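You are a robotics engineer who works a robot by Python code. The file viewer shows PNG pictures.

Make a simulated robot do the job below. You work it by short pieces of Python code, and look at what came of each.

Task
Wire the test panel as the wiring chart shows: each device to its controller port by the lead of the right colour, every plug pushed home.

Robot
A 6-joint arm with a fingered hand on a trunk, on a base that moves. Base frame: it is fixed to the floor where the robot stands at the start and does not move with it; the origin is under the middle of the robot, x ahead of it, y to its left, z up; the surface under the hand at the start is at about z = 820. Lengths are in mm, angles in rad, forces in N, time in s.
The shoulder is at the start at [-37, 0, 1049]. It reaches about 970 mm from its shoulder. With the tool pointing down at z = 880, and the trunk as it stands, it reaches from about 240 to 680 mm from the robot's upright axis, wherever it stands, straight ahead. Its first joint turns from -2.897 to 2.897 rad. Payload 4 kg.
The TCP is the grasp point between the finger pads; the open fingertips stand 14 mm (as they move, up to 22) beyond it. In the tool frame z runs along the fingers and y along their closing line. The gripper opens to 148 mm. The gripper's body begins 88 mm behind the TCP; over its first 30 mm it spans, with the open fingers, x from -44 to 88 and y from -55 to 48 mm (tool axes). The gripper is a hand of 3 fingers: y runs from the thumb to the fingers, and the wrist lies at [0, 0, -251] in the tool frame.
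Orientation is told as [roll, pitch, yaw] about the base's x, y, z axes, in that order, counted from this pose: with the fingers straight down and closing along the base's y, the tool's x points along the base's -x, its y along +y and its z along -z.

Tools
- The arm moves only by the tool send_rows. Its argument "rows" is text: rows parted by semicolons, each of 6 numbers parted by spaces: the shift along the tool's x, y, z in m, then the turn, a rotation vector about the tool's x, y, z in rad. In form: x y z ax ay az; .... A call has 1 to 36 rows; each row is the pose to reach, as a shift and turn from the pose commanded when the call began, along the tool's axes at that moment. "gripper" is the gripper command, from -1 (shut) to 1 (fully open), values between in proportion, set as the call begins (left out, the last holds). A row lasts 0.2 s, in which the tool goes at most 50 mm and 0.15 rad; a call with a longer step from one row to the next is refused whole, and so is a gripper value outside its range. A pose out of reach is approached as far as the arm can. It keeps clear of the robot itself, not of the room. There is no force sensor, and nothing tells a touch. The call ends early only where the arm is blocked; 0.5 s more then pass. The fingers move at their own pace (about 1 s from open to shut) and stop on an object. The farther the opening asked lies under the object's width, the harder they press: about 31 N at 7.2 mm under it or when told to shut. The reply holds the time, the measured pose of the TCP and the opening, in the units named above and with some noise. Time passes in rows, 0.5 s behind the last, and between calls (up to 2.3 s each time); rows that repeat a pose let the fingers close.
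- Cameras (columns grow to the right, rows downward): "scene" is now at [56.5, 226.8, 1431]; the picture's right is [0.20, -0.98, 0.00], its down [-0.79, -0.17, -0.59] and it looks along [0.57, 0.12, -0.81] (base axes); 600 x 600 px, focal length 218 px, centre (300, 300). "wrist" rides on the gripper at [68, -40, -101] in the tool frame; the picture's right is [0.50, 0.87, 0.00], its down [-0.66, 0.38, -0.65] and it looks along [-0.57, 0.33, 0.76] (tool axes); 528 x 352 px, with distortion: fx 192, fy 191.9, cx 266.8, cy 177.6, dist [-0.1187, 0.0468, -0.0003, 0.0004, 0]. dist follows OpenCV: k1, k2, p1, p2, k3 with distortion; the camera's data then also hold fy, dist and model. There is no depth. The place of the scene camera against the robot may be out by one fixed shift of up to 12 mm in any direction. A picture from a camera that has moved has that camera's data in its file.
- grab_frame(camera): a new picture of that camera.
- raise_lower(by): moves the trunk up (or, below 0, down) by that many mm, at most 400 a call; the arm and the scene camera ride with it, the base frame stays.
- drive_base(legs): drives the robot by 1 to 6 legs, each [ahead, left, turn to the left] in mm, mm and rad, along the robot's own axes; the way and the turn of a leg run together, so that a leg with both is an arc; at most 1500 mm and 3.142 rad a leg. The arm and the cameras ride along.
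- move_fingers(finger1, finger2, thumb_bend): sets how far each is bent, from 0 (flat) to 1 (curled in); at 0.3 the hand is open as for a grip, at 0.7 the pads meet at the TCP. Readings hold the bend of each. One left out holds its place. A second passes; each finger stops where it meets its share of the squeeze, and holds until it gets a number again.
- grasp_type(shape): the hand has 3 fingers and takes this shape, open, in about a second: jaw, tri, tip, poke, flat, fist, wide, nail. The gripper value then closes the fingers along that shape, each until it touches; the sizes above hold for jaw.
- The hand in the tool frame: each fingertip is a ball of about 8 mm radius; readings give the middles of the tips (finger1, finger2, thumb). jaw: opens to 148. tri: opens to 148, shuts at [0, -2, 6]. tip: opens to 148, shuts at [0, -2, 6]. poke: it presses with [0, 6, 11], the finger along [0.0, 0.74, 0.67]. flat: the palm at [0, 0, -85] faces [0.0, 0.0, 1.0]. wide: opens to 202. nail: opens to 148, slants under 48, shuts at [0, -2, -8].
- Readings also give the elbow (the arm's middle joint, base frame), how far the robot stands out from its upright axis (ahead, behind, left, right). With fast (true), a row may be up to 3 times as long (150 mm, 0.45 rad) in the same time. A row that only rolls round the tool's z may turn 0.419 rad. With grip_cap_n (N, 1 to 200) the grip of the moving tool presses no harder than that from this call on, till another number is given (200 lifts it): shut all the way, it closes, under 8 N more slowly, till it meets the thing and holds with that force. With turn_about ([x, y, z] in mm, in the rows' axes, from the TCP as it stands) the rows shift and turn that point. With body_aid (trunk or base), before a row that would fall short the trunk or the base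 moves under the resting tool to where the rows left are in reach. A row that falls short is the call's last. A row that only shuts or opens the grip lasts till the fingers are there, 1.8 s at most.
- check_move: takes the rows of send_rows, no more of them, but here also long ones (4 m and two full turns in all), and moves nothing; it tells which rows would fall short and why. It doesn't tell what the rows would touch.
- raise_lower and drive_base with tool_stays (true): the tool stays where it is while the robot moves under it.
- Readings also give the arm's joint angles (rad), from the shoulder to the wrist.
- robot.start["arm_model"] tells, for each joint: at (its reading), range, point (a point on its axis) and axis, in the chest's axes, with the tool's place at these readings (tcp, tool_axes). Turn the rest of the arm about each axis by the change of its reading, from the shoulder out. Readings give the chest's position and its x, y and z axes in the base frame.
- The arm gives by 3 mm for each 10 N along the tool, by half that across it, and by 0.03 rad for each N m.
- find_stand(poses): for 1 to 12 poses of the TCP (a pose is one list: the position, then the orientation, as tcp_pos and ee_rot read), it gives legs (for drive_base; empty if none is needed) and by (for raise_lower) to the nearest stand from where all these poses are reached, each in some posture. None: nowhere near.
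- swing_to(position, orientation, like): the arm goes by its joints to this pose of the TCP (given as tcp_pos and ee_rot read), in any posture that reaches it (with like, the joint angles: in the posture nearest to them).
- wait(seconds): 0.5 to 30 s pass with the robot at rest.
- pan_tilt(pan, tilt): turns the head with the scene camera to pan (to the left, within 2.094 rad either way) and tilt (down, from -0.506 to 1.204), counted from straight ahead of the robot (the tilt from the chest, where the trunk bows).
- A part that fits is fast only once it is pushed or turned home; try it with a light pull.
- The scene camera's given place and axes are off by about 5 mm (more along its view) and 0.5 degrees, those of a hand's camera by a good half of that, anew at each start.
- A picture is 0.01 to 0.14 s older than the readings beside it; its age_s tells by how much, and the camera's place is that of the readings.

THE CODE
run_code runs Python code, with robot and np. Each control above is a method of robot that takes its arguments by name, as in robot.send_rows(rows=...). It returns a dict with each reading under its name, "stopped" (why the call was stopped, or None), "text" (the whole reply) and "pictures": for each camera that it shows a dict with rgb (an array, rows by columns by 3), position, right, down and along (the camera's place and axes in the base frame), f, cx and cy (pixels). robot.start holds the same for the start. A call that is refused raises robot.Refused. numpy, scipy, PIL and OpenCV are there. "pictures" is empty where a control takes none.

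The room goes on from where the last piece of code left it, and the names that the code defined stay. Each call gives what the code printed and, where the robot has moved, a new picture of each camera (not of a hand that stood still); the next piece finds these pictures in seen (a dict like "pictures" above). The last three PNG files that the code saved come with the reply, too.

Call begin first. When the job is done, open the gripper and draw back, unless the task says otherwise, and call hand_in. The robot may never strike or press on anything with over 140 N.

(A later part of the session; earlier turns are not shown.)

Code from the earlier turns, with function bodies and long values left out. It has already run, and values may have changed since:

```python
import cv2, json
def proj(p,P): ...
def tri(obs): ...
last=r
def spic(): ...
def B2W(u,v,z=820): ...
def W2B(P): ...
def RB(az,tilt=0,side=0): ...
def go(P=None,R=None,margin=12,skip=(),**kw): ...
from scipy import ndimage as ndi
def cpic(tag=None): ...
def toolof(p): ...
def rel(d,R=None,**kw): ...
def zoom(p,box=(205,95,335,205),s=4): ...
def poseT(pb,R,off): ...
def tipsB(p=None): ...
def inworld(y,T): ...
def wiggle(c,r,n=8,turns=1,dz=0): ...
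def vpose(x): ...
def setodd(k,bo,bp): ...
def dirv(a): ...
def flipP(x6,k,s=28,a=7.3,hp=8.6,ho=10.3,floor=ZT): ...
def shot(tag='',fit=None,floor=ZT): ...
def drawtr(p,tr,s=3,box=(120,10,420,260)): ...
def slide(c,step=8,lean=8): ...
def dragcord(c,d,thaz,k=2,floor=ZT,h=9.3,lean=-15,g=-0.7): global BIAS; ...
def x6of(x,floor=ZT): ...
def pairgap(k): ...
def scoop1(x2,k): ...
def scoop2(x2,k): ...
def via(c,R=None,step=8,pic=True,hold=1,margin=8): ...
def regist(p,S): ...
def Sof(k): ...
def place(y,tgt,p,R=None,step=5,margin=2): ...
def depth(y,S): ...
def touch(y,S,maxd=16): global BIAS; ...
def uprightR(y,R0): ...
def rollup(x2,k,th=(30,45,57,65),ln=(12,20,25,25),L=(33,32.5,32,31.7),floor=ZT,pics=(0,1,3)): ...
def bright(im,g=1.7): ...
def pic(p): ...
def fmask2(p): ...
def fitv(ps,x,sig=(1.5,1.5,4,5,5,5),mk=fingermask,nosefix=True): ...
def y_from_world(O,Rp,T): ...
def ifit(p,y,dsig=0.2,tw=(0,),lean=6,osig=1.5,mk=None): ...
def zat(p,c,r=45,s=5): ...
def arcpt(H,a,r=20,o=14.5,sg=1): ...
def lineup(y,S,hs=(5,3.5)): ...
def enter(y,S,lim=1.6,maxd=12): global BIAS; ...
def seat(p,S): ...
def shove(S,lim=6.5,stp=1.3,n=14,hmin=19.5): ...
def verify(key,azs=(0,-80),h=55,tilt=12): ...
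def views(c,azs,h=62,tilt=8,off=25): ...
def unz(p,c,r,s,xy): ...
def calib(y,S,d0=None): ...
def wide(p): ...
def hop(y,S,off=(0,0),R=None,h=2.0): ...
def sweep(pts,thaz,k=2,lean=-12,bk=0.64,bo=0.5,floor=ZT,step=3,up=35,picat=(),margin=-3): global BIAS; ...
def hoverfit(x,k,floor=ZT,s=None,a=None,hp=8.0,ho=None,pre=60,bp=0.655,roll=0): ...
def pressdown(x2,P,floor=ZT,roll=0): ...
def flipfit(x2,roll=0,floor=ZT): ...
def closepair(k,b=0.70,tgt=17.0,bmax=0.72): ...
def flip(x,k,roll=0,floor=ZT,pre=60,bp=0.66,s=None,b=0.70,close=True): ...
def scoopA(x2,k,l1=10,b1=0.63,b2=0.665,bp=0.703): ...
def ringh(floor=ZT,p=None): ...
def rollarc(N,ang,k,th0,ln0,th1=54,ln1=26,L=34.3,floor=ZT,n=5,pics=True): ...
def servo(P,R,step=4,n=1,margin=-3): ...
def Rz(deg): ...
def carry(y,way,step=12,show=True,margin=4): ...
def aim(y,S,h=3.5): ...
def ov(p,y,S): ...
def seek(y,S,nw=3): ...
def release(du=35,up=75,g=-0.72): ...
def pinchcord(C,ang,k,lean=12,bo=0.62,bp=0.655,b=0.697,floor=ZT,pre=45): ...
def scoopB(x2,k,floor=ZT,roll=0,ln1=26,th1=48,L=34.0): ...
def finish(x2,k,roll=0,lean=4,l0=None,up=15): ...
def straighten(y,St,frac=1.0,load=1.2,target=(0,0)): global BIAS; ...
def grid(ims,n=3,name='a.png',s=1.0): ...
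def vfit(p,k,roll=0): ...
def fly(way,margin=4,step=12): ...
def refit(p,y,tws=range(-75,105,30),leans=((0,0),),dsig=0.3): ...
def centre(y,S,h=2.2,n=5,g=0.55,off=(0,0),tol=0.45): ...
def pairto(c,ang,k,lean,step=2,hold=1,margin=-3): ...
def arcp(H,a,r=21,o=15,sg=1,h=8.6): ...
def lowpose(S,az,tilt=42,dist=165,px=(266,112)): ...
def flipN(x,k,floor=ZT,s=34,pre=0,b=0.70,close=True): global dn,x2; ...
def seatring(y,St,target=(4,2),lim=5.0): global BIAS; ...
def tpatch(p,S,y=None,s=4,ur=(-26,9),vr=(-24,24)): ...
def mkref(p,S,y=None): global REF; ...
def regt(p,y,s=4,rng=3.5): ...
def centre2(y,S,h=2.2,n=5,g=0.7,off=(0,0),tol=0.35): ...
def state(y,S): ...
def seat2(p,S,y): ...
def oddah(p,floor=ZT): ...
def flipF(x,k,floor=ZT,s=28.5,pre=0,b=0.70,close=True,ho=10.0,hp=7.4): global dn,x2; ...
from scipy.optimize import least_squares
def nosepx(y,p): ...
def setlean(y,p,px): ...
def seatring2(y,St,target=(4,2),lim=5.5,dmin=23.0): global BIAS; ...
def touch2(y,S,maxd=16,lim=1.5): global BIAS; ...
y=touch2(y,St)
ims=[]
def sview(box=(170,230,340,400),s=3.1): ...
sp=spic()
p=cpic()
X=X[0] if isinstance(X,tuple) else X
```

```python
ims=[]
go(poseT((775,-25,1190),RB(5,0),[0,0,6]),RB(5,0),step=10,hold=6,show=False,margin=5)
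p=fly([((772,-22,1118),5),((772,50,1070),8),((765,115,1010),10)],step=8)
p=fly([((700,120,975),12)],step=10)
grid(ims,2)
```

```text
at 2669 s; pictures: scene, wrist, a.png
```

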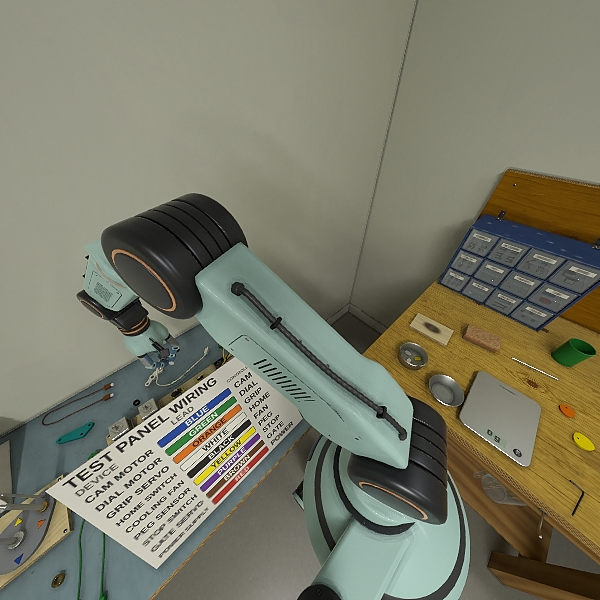

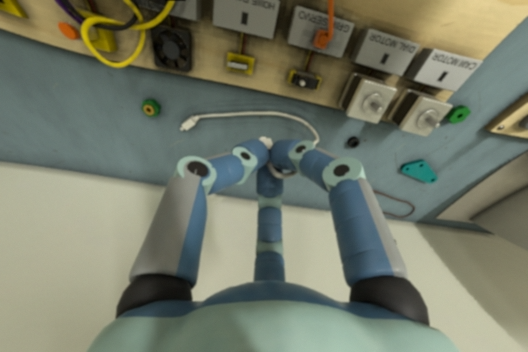

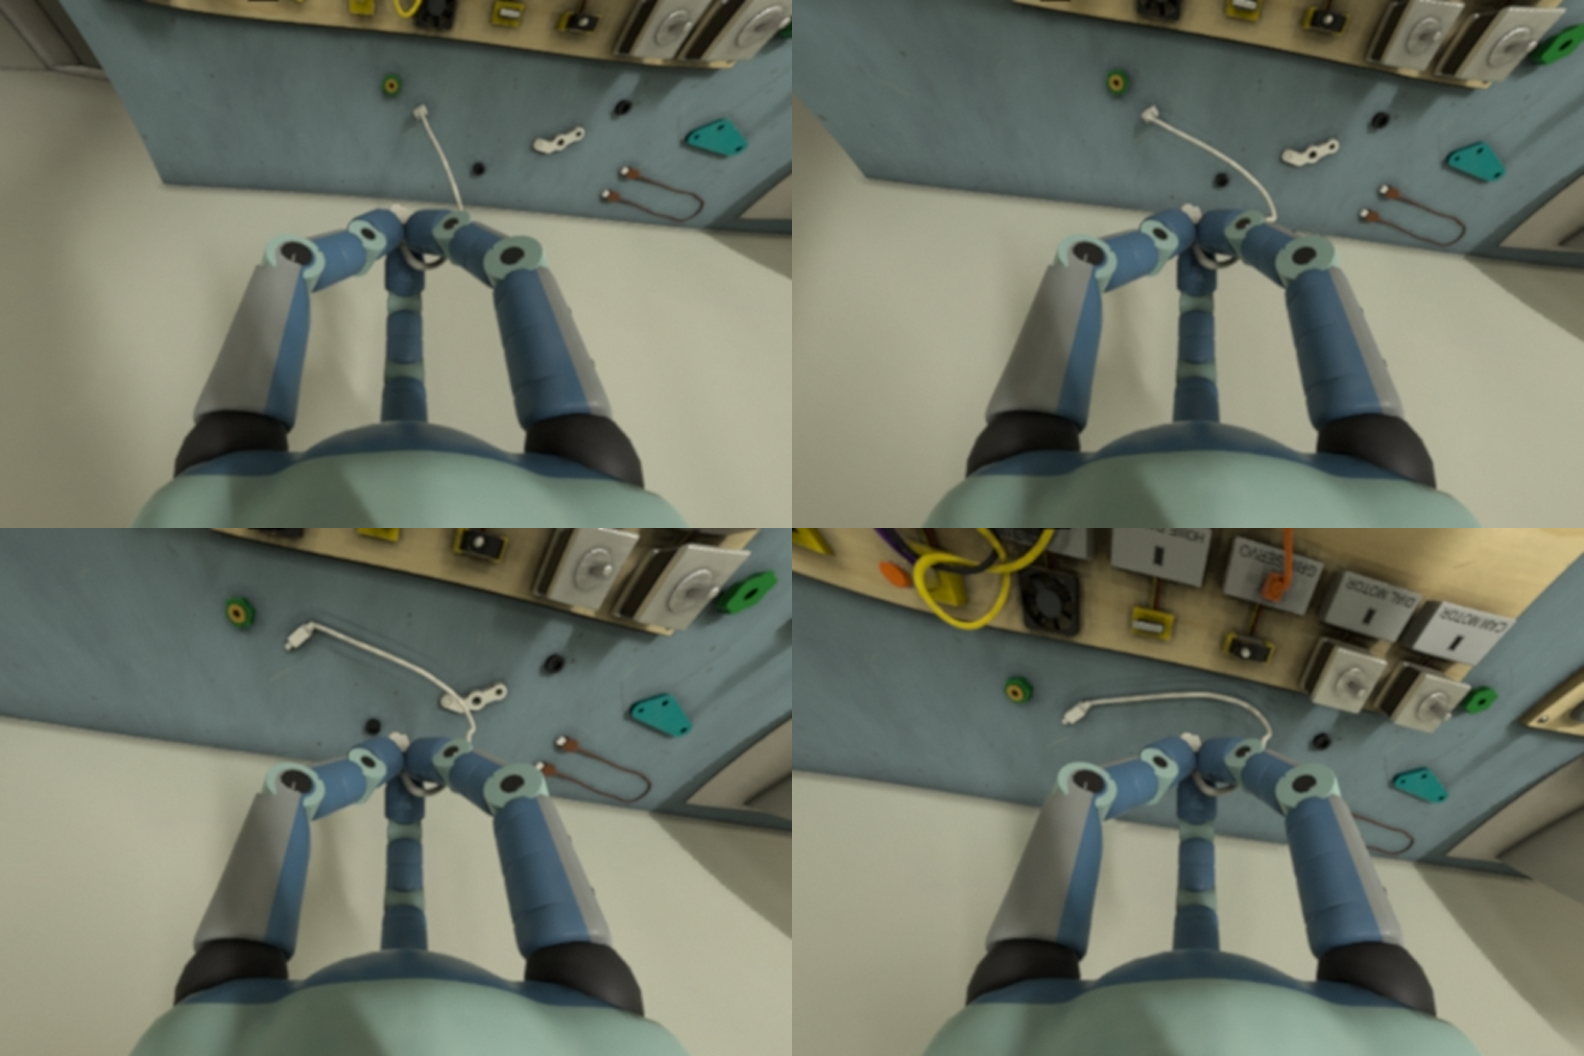

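```python
ims=[]
S=Sof('dHOME'); St=S+[2,-14,0]
p=fly([((665,135,945),12),((630,90,922),12)],step=10)
p=place(y,St+[0,0,9],p); wide(p); mkref(p,S,y); ov(p,y,S+REF[1]); pic(p)
grid(ims,3,s=0.8)
```

```text
no slot
at 2674 s; pictures: scene, wrist, a.png
```

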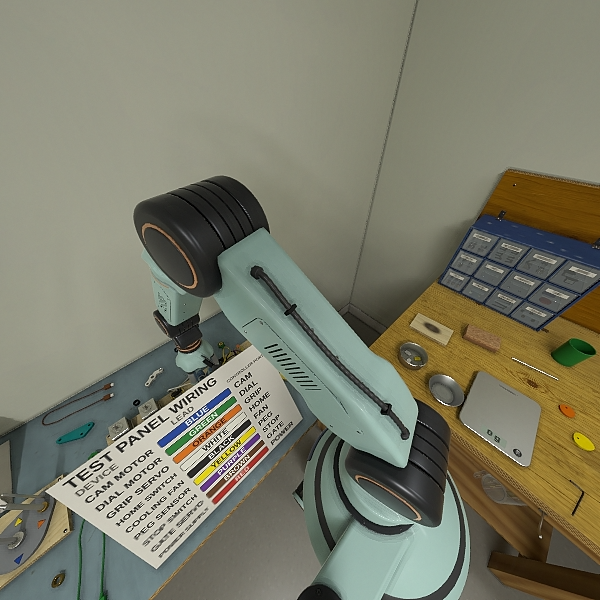

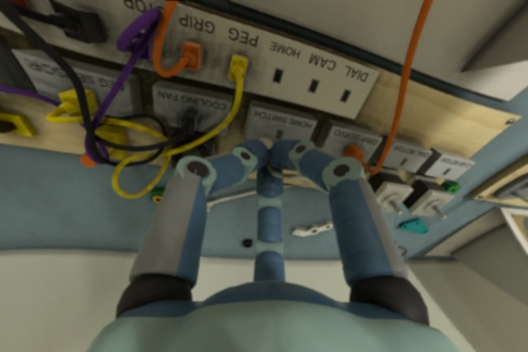

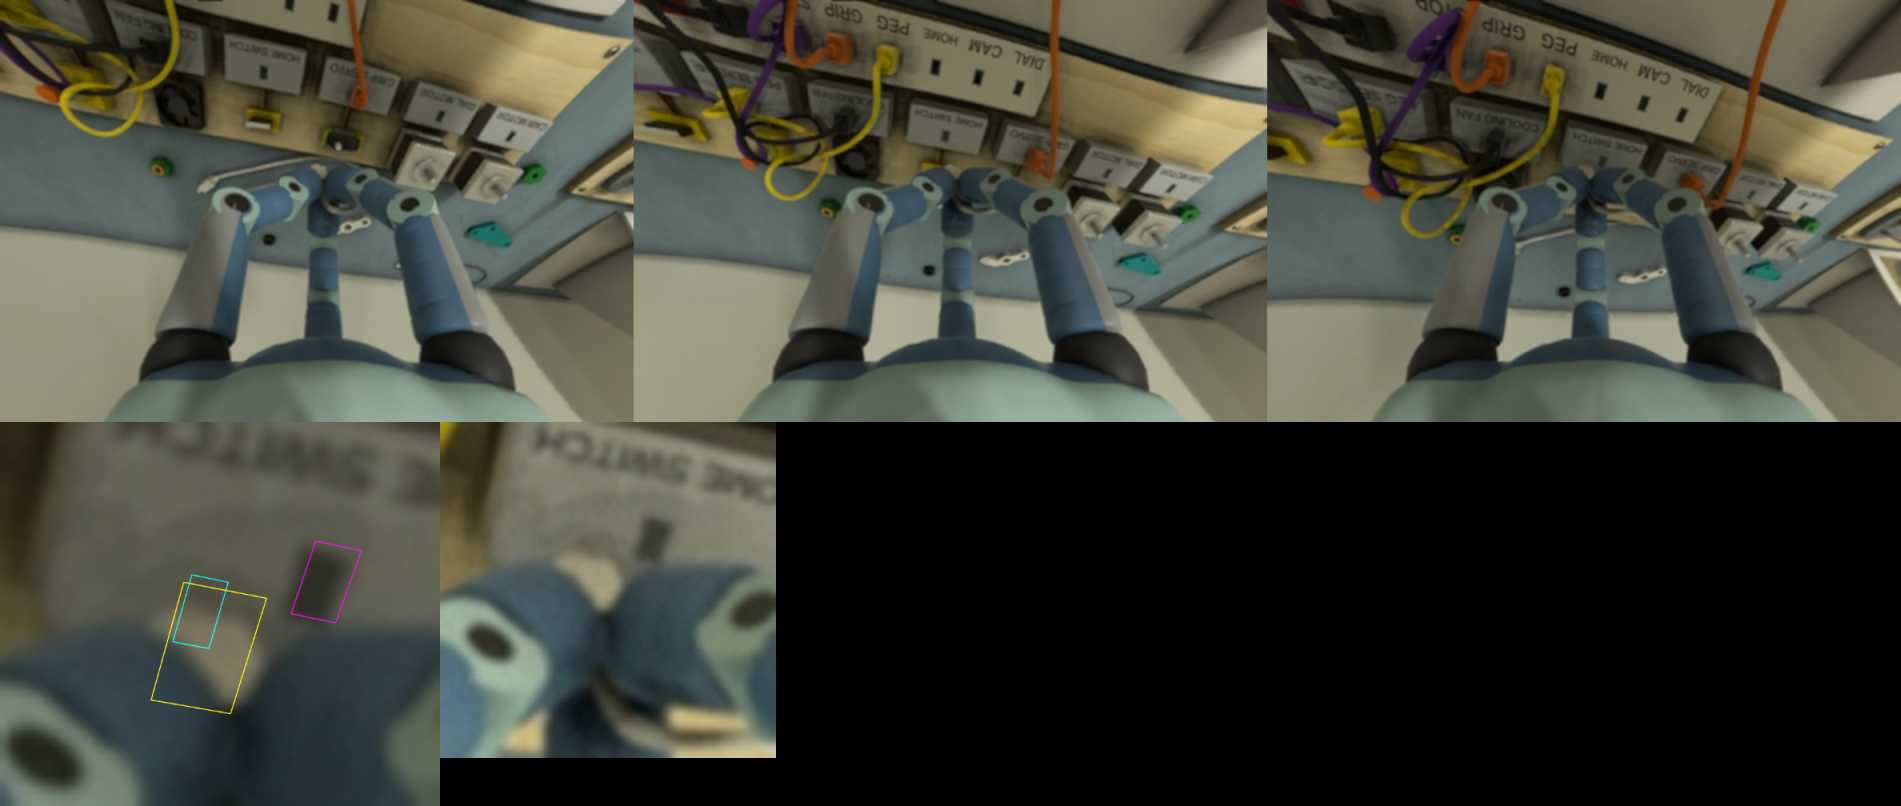

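```python
ims=[]
y1,im=ifit(p,np.array([0.3,0,24.8,-11,-4,-15.]),osig=0.3,lean=10); ims.append(cv2.resize(bright(im[:,:im.shape[1]//2],1.6),(420,420))); ov(p,y1,S)
grid(ims,3)
```

```text
fit [  0.3  -0.   24.8 -12.7  -5.5 -16.2] 2.9 [627.8  59.9 862.1] lean u,v [ 8.  -2.7] yaw 1.3
at 2674 s; pictures: a.png
```

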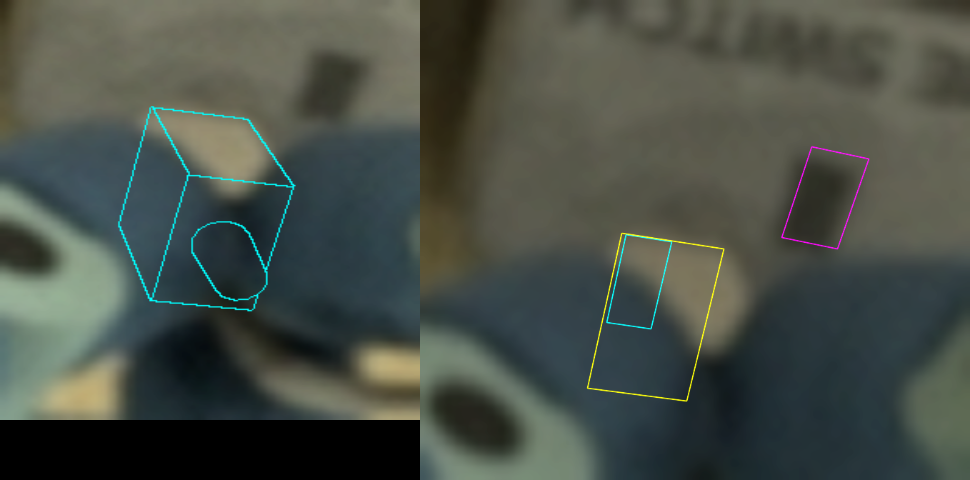

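```python
ims=[]
St=S+[0,-14,0]
y,p=seatring2(y1,St,target=(8,3),lim=3.5)
y1,im=ifit(p,np.array([0.3,0,24.6,0,-2,-15.]),osig=0.3,lean=10); ims.append(cv2.resize(bright(im[:,:im.shape[1]//2],1.6),(420,420)))
grid(ims,4)
```

```text
[(np.float64(-1.4), np.float64(1.1)), (np.float64(-1.6), np.float64(2.2)), (np.float64(-2.9), np.float64(2.1))]
fit [  0.3   0.   24.6  -7.1  -3.6 -12.1] 3.3 [628.9  56.5 855.8] lean u,v [ 12.7 -10. ] yaw -2.0
at 2682 s; pictures: scene, wrist, a.png
```

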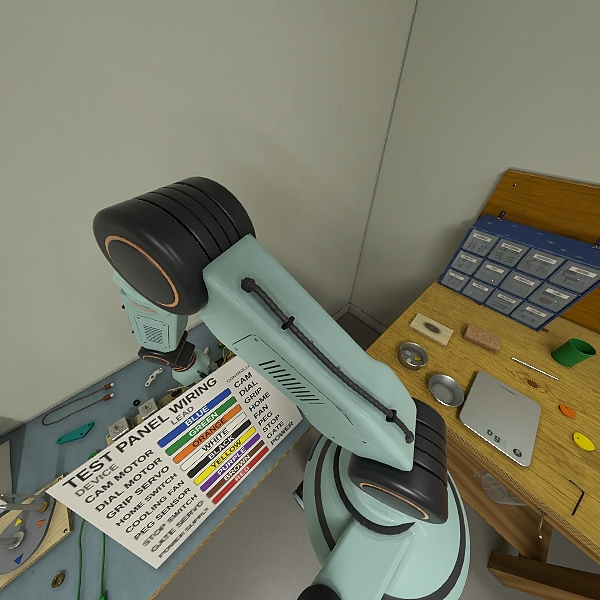

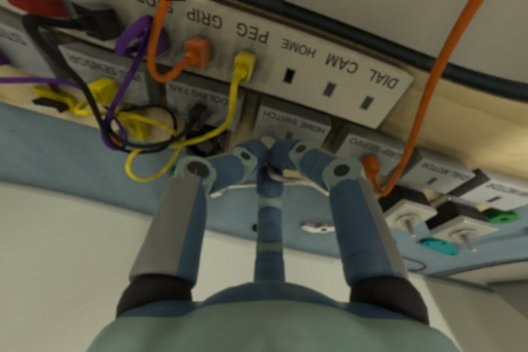

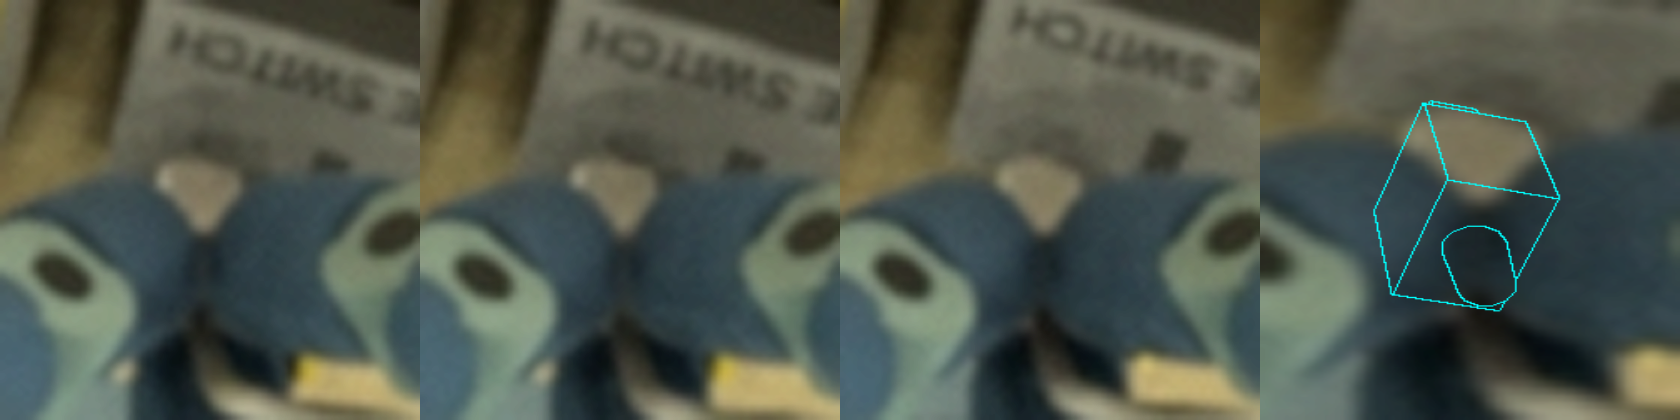

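```python
ims=[]
y=y1.copy(); y[2]=24
p=place(y,St+[0,0,6],p); y=touch2(y,St); p=cpic()
y1,im=ifit(p,y,osig=0.3,lean=10); ims.append(cv2.resize(bright(im[:,:im.shape[1]//2],1.6),(420,420))); ims.append(bright(zoom(p,(250,120,290,155),14),1.8))
print(np.round(np.mean(last['fingertips'],0),1))
grid(ims,4)
```

```text
touch [(np.float64(6.1), np.float64(0.4)), (np.float64(4.9), np.float64(0.5)), (np.float64(2.6), np.float64(-0.3)), (np.float64(1.4), np.float64(-0.1)), (np.float64(-0.4), np.float64(-0.5)), (np.float64(-0.7), np.float64(0.6)), (np.float64(-0.3), np.float64(2.3))] d 23.9
fit [ 0.3  0.  23.9 -7.7 -5.4 -9.1] 4.8 [621.2  63.  858.1] lean u,v [ 0.5 -1.9] yaw -2.9
[-0.5  0.6  6.7]
at 2688 s; pictures: scene, wrist, a.png
```

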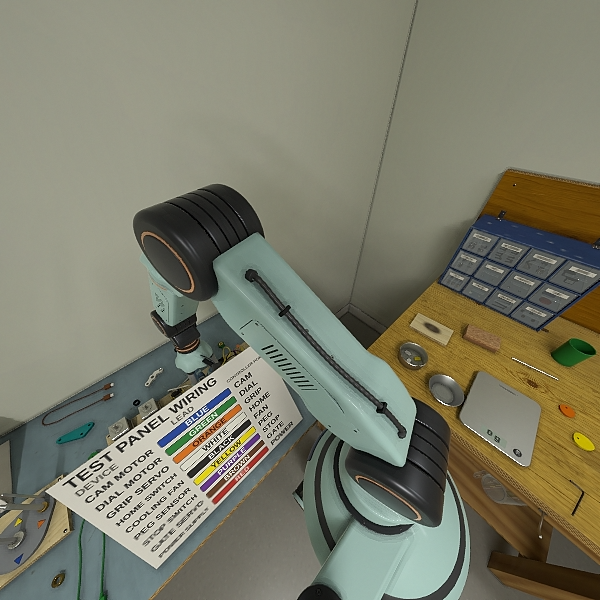

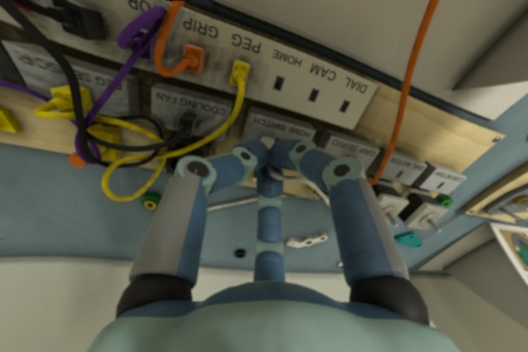

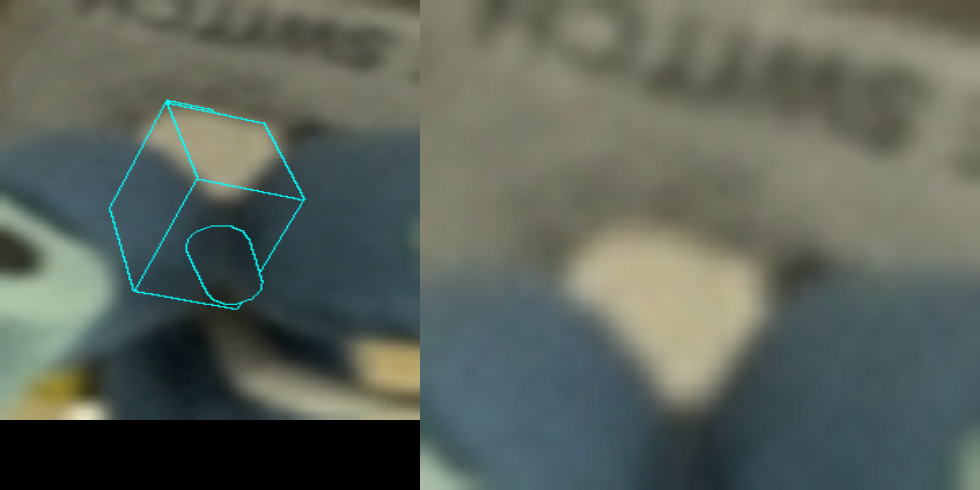

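```python
ims=[]
def slotpos(p,S,s=5,rng=4):
    us=np.arange(-12,12,1/s); Vv,U=np.meshgrid(us,us); q=proj(p,B2W(U.ravel()+S[0],Vv.ravel()+S[1],852.6))
    g=cv2.remap(p['rgb'].astype(np.float32).mean(2),q[:,0].reshape(U.shape).astype(np.float32),q[:,1].reshape(U.shape).astype(np.float32),cv2.INTER_CUBIC)
    a=np.arange(-6.6,6.61,1/s); b=np.arange(-4.8,4.81,1/s); B_,A=np.meshgrid(b,a); T=cv2.GaussianBlur(1-((abs(A)<4.4)&(abs(B_)<2.55)).astype(np.float32),(0,0),0.6*s)
    r=cv2.matchTemplate(g,T,cv2.TM_CCOEFF_NORMED); i,j=np.unravel_index(r.argmax(),r.shape)
    return np.array([us[i]-a[0],us[j]-b[0],0]),r.max()
def mkref(p,S,y=None):
    global REF
    o,q=slotpos(p,S); REF=(S.copy(),o,*tpatch(p,S,y)); print('ref slot',np.round(o,1),round(float(q),2)); return o
y=np.array([0.1,0.2,23.9,-7.3,-5,-13.])
p=place(y,S+[7,-12,9],p); o=mkref(p,S,y); ov(p,y,S+o)
p=place(y,S+o+[0,0,5],p); o,p=centre2(y,S,h=2.5); ov(p,y,S+o)
grid([bright(i,1.5) for i in ims],3)
```

```text
ref slot [-0.  -1.2  0. ] 0.87
c2 [ 0.1 -0.6  5.8] [-0.8  0.5] 0.86; c2 [-0.7  0.4  4.4] [0.7 0.5] 0.82; c2 [ 0.6 -0.2  3. ] [-0.  -0.5] 0.79; c2 [ 0.5 -0.2  1.4] [ 0.7 -0.5] 0.84; c2 [-0.4 -0.9  2.6] [ 0.5 -0.2] 0.8;
at 2693 s; pictures: scene, wrist, a.png
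```

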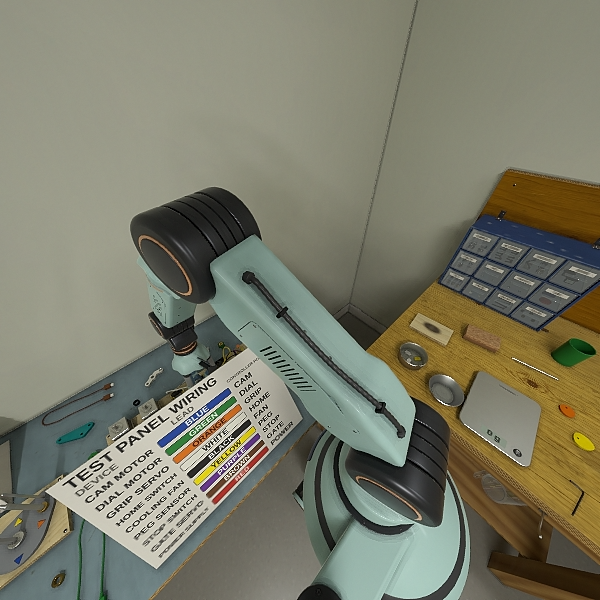

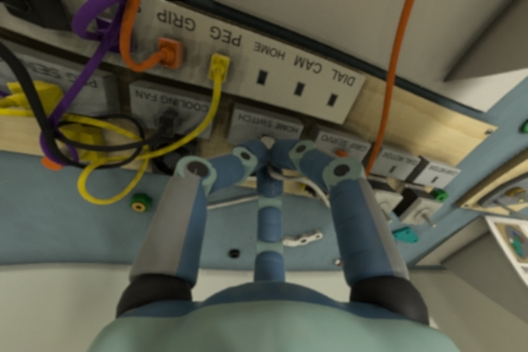

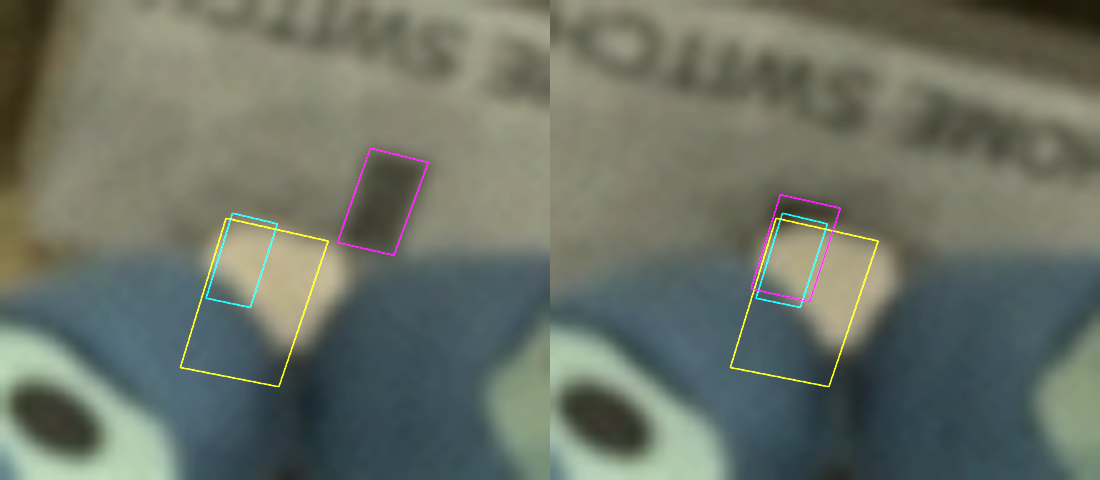

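```python
ims=[]
def findmouth(y,S,nw=3,off=(0,0),r=1.7):
    o,p=centre2(y,S,h=2.0,off=off,n=3,tol=0.4)
    n,er,p=enter(y,S,lim=1.6); n,er,p=state(y,S)
    for i in range(nw):
        if n[2]<-2.5 and er[2]<2.4: break
        d=np.array([off[0]-n[0],off[1]-n[1]])*0.6
        wiggle(d,r,n=6,dz=-0.8 if er[2]<2.0 else 0.3 if er[2]>2.8 else 0); n,er,p=state(y,S)
    return n,er,p
n,er,p=findmouth(y,S)
grid([bright(i,1.5) for i in ims],3)
```

```text
c2 [-0.4 -1.2  2.6] [0.5 0. ] 0.87; c2 [-0.1  0.5  2.9] [-0.3  0. ] 0.81; c2 [-0.4  0.3  1.8] [1.5 0.8] 0.87; 
enter [(-0.6, -0.9), (-0.2, 0.9), (-0.6, 2.0)] xy [1.8 0.4]
state [ 0.7  0.6 -0.6] [ 0.5 -0.2  2. ] 0.79
state [ 0.6  0.2 -0.7] [ 0.7 -0.2  1.9] 0.69
state [ 0.7  0.3 -1.4] [ 0.7 -0.6  2. ] 0.71
state [ 0.1 -0.8 -1.3] [ 0.5 -0.6  2.2] 0.81
at 2701 s; pictures: scene, wrist, a.png
```

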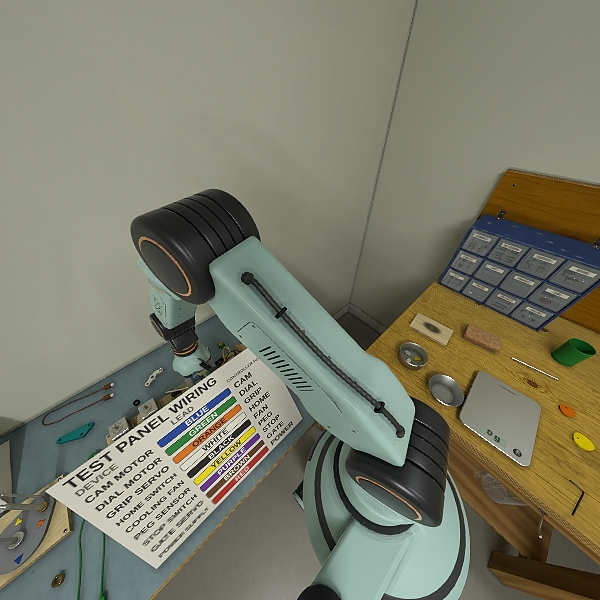

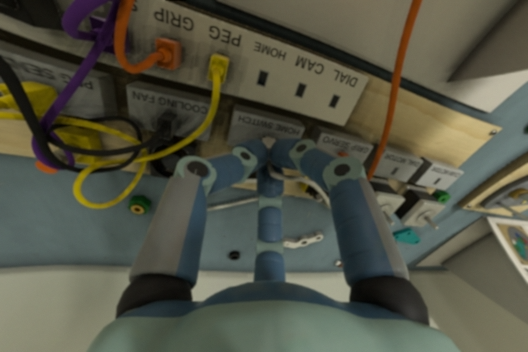

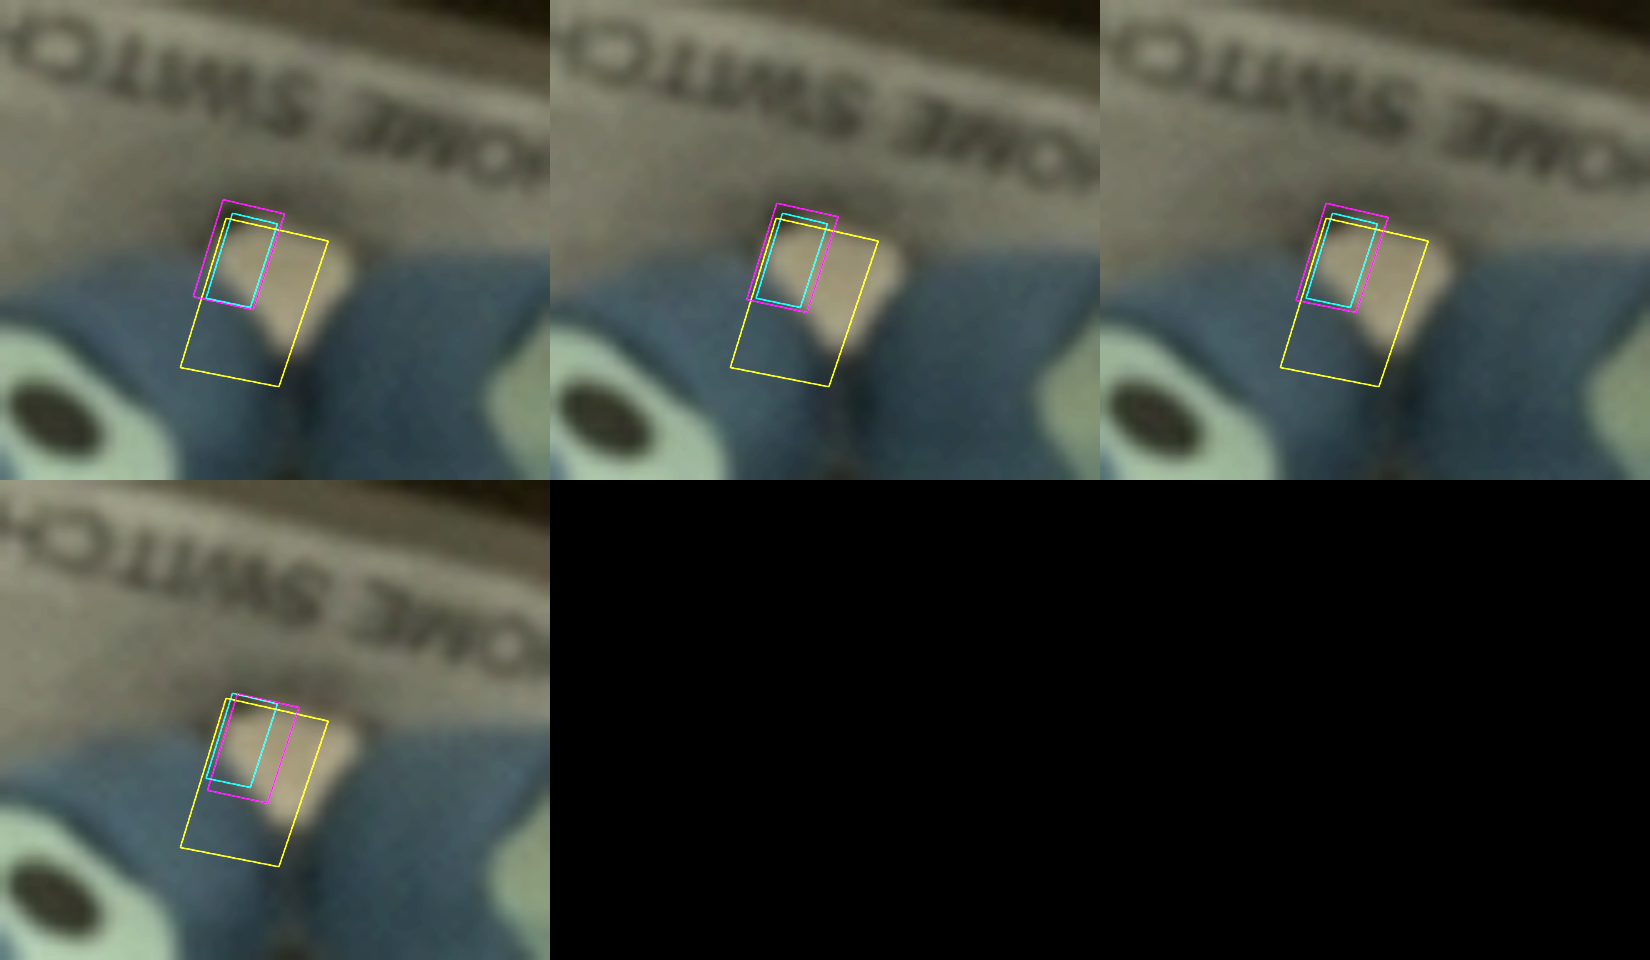

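```python
ims=[]
rel([0,0,3.0],hold=2,show=False); state(y,S); rel([0,0,3.5],hold=2,show=False); n,er,p=state(y,S)
y1,im=ifit(p,y,osig=0.3,lean=10); ims.append(cv2.resize(im[:,:im.shape[1]//2],(480,480)))
grid([bright(i,1.6) for i in ims],3)
```

```text
state [-0.4 -0.2  0.2] [-0.3 -0.5  0.6] 0.69
state [-0.3 -0.1  2.4] [ 0.4  0.9 -0.6] 0.87
fit [  0.1   0.3  23.9  -7.7  -7.2 -17.3] 6.8 [621.4  75.9 854.6] lean u,v [-0.1 -2.2] yaw 4.5
at 2703 s; pictures: scene, wrist, a.png
```

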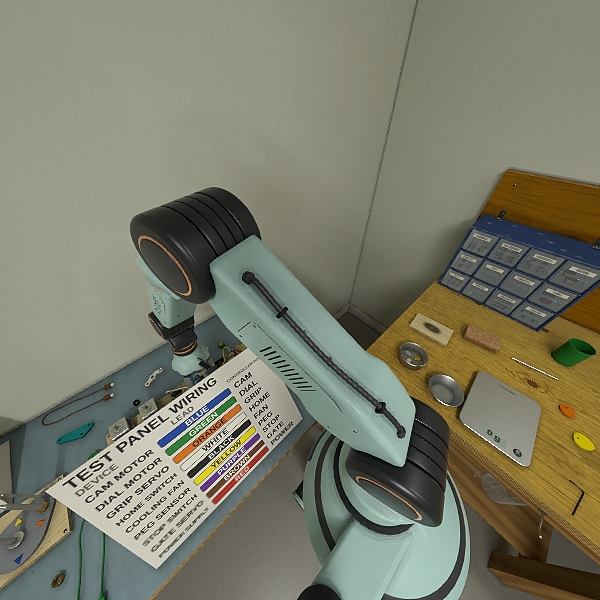

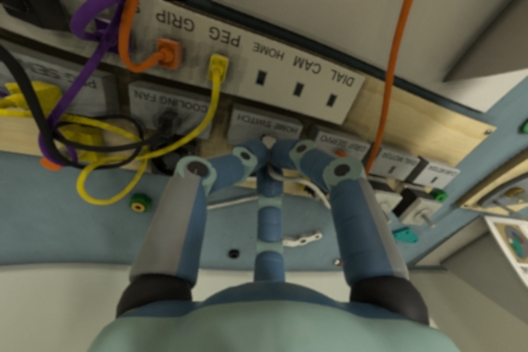

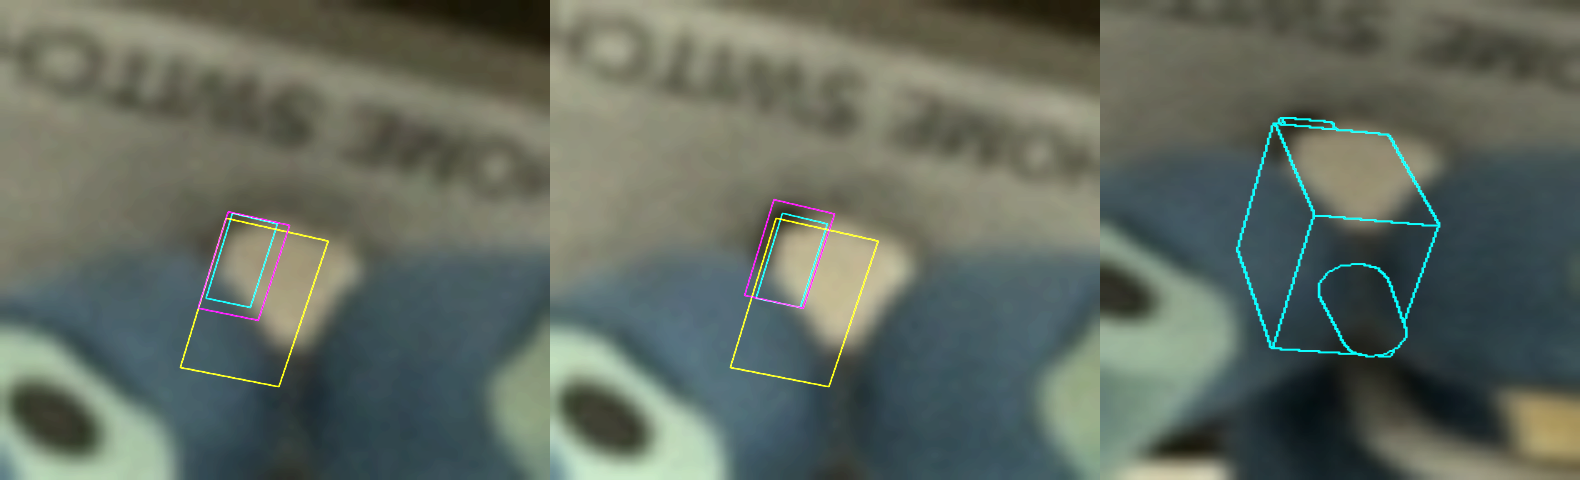

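```python
ims=[]
def sil(y,p,box,s=4):
    O,Rp=inworld(y,toolof(p)); M=np.zeros(((box[3]-box[1])*s,(box[2]-box[0])*s),np.uint8)
    for a0,a1,w,t in [(-18,0,6.9,4.3),(0,8.1,4.05,2.0)]:
        X=np.array([O+Rp@[a,b*w,c*t] for a in (a0,a1) for b in (1,-1) for c in (1,-1)]); q=(proj(p,X)-box[:2]+0.5)*s-0.5
        cv2.fillConvexPoly(M,cv2.convexHull((q*16).astype(np.int32)),255,cv2.LINE_AA,4)
    return cv2.resize(cv2.GaussianBlur(M.astype(np.float32)/255,(0,0),0.85*s),(box[2]-box[0],box[3]-box[1]),interpolation=cv2.INTER_AREA)
def silfit(p,y,box=(248,118,292,156),tw=True):
    im=p['rgb'][box[1]:box[3],box[0]:box[2]].astype(float); g=im[...,0]; blue=im[...,2]>im[...,0]*1.02
    blue=ndi.binary_dilation(ndi.binary_opening(blue,iterations=1),iterations=2); valid=~blue; valid[int(148-box[1]):]=False
    hi=np.percentile(g[valid],97); lo=np.percentile(g[valid],45); ob=np.clip((g-lo)/(hi-lo),0,1)
    def f(l):
        z=y.copy(); z[3:6]=l; return np.r_[(sil(z,p,box)-ob)[valid],(l[2]-y[5])/(14 if tw else 1)]
    r=least_squares(f,y[3:6].copy(),diff_step=None,x_scale=1,jac=lambda l:np.array([(f(l+e)-f(l-e))/0.8 for e in np.eye(3)*0.4]).T,loss='soft_l1',f_scale=0.3)
    z=y.copy(); z[3:6]=r.x; print('silfit',np.round(z,1),round(r.cost,2)); return z
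y=silfit(p,np.array([0.1,0.2,23.9,-5.2,-1.4,-13.])); o,q=regt(p,y); ov(p,y,S+o)
p=place(y,S+REF[1]+[0,0,4],p); y=silfit(p,y); o,p=centre2(y,S,h=2.5); ov(p,y,S+o)
grid([bright(i,1.6) for i in ims],3)
```

```text
silfit [  0.1   0.2  23.9  -7.2   0.3 -16.9] 9.19
silfit [  0.1   0.2  23.9  -6.3  -0.7 -17.4] 10.01
c2 [-2.9 -3.2  4.7] [ 1.2 -0.5] 0.77; c2 [-0.5 -0.5  3.3] [ 1.2 -1. ] 0.84; c2 [0.4 0.2 1.8] [-0.3  1. ] 0.93; c2 [0.  0.1 2.9] [0.7 0.5] 0.8;
at 2706 s; pictures: scene, wrist, a.png
```

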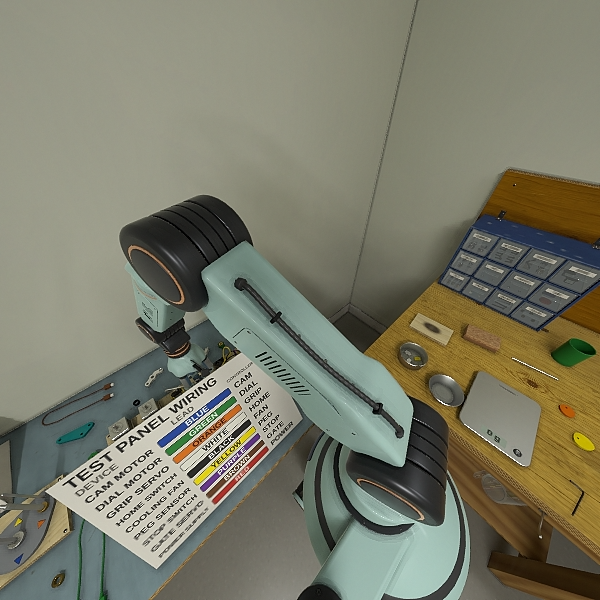

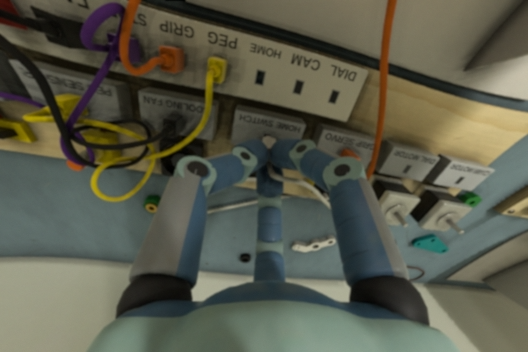

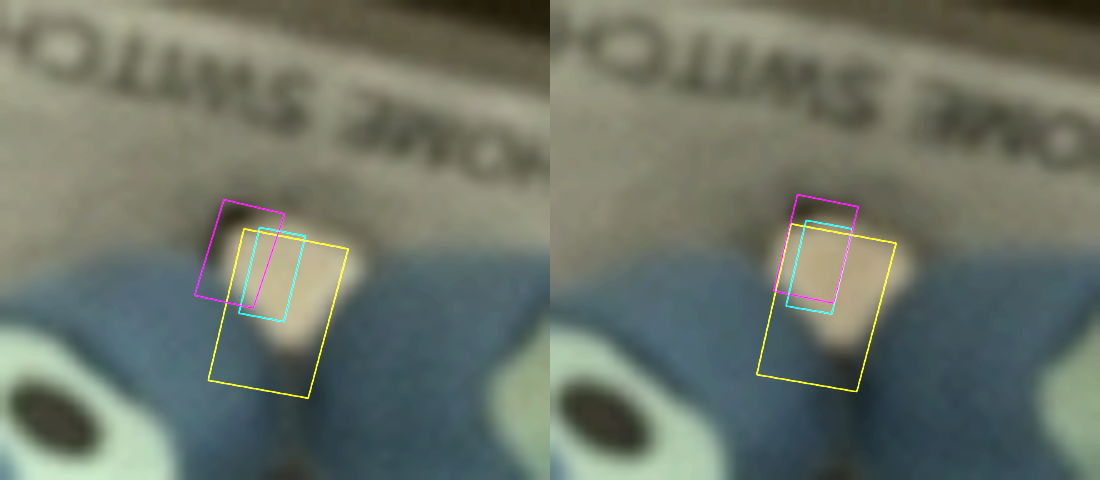

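```python
ims=[]
n,er,p=findmouth(y,S,off=(0.2,0),nw=2)
grid([bright(i,1.5) for i in ims],3)
```

```text
c2 [0.  0.1 2.9] [0.7 0.5] 0.89; 
enter [(0.6, -0.8), (-0.1, 0.0), (-1.5, 0.1), (-1.8, 1.4), (-2.4, 2.3)] xy [2.  0.4]
state [ 1.2  0.2 -2.4] [0.6 0.2 2.3] 0.82
state [ 0.5 -0.5 -2.3] [ 0.4 -1.   2.4] 0.89
state [ 0.4 -0.  -2.5] [ 0.4 -0.7  2.2] 0.86
at 2712 s; pictures: scene, wrist, a.png
```

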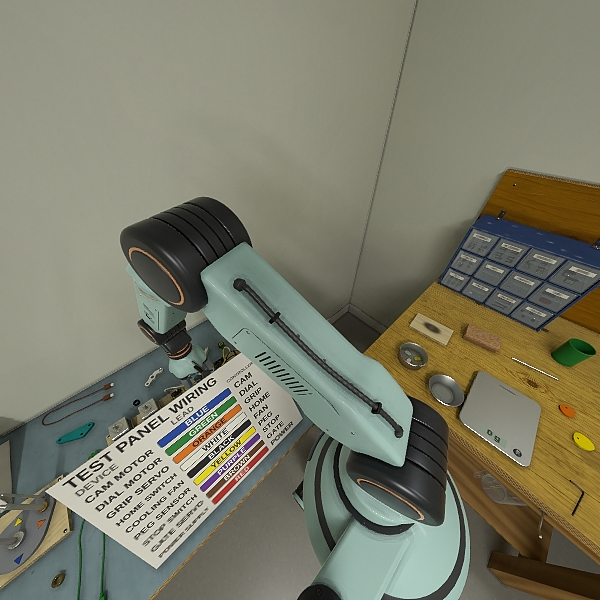

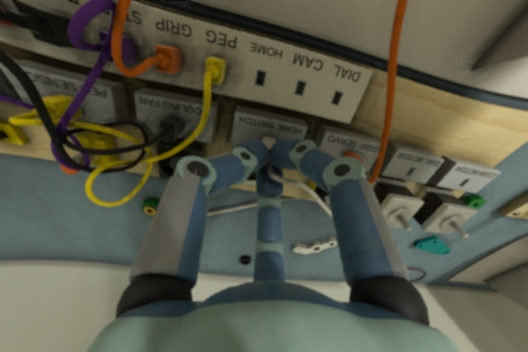

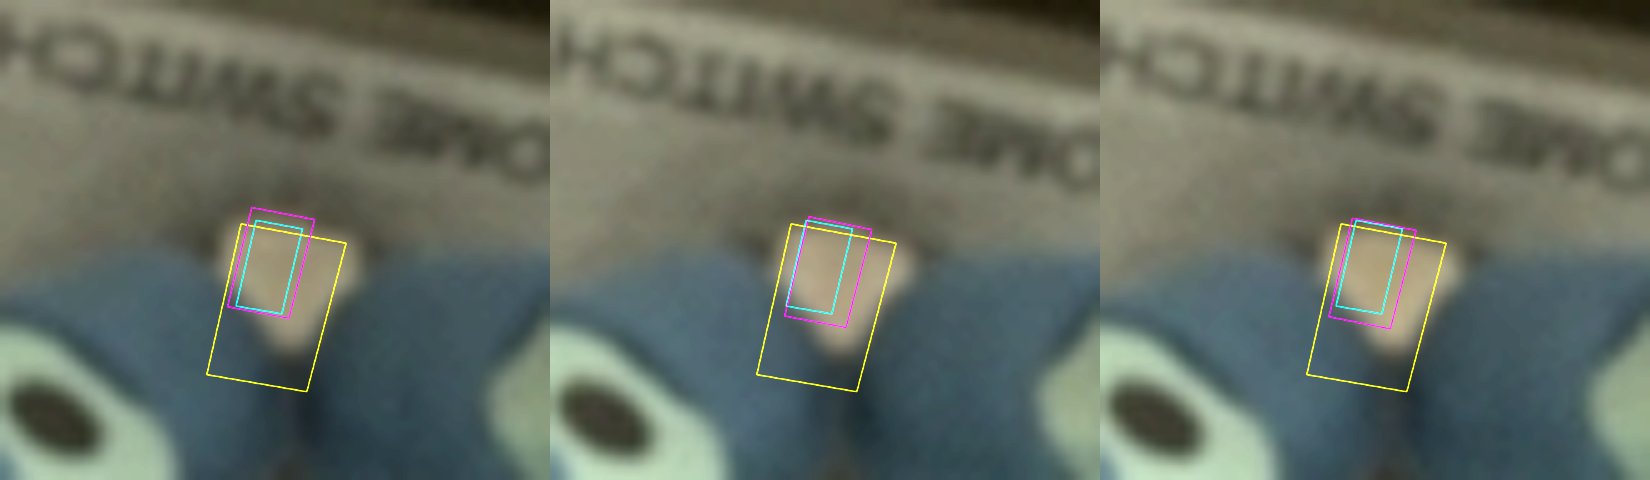

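```python
ims=[]
h,er,p=shove(S,n=16,lim=6.8); state(y,S); pic(p)
grid([bright(i,1.2) for i in ims],4)
```

```text
shove [(28.0, 1.9), (28.0, 3.2), (28.3, 4.9), (26.1, 4.0), (24.4, 3.6), (23.3, 3.8), (23.1, 4.9), (22.9, 6.0), (21.8, 6.1), (21.6, 7.2)] er [1.  0.3 7.2]
state [  1.7   0.3 -10.4] [1.  0.3 7.2] 0.64
at 2717 s; pictures: scene, wrist, a.png
```

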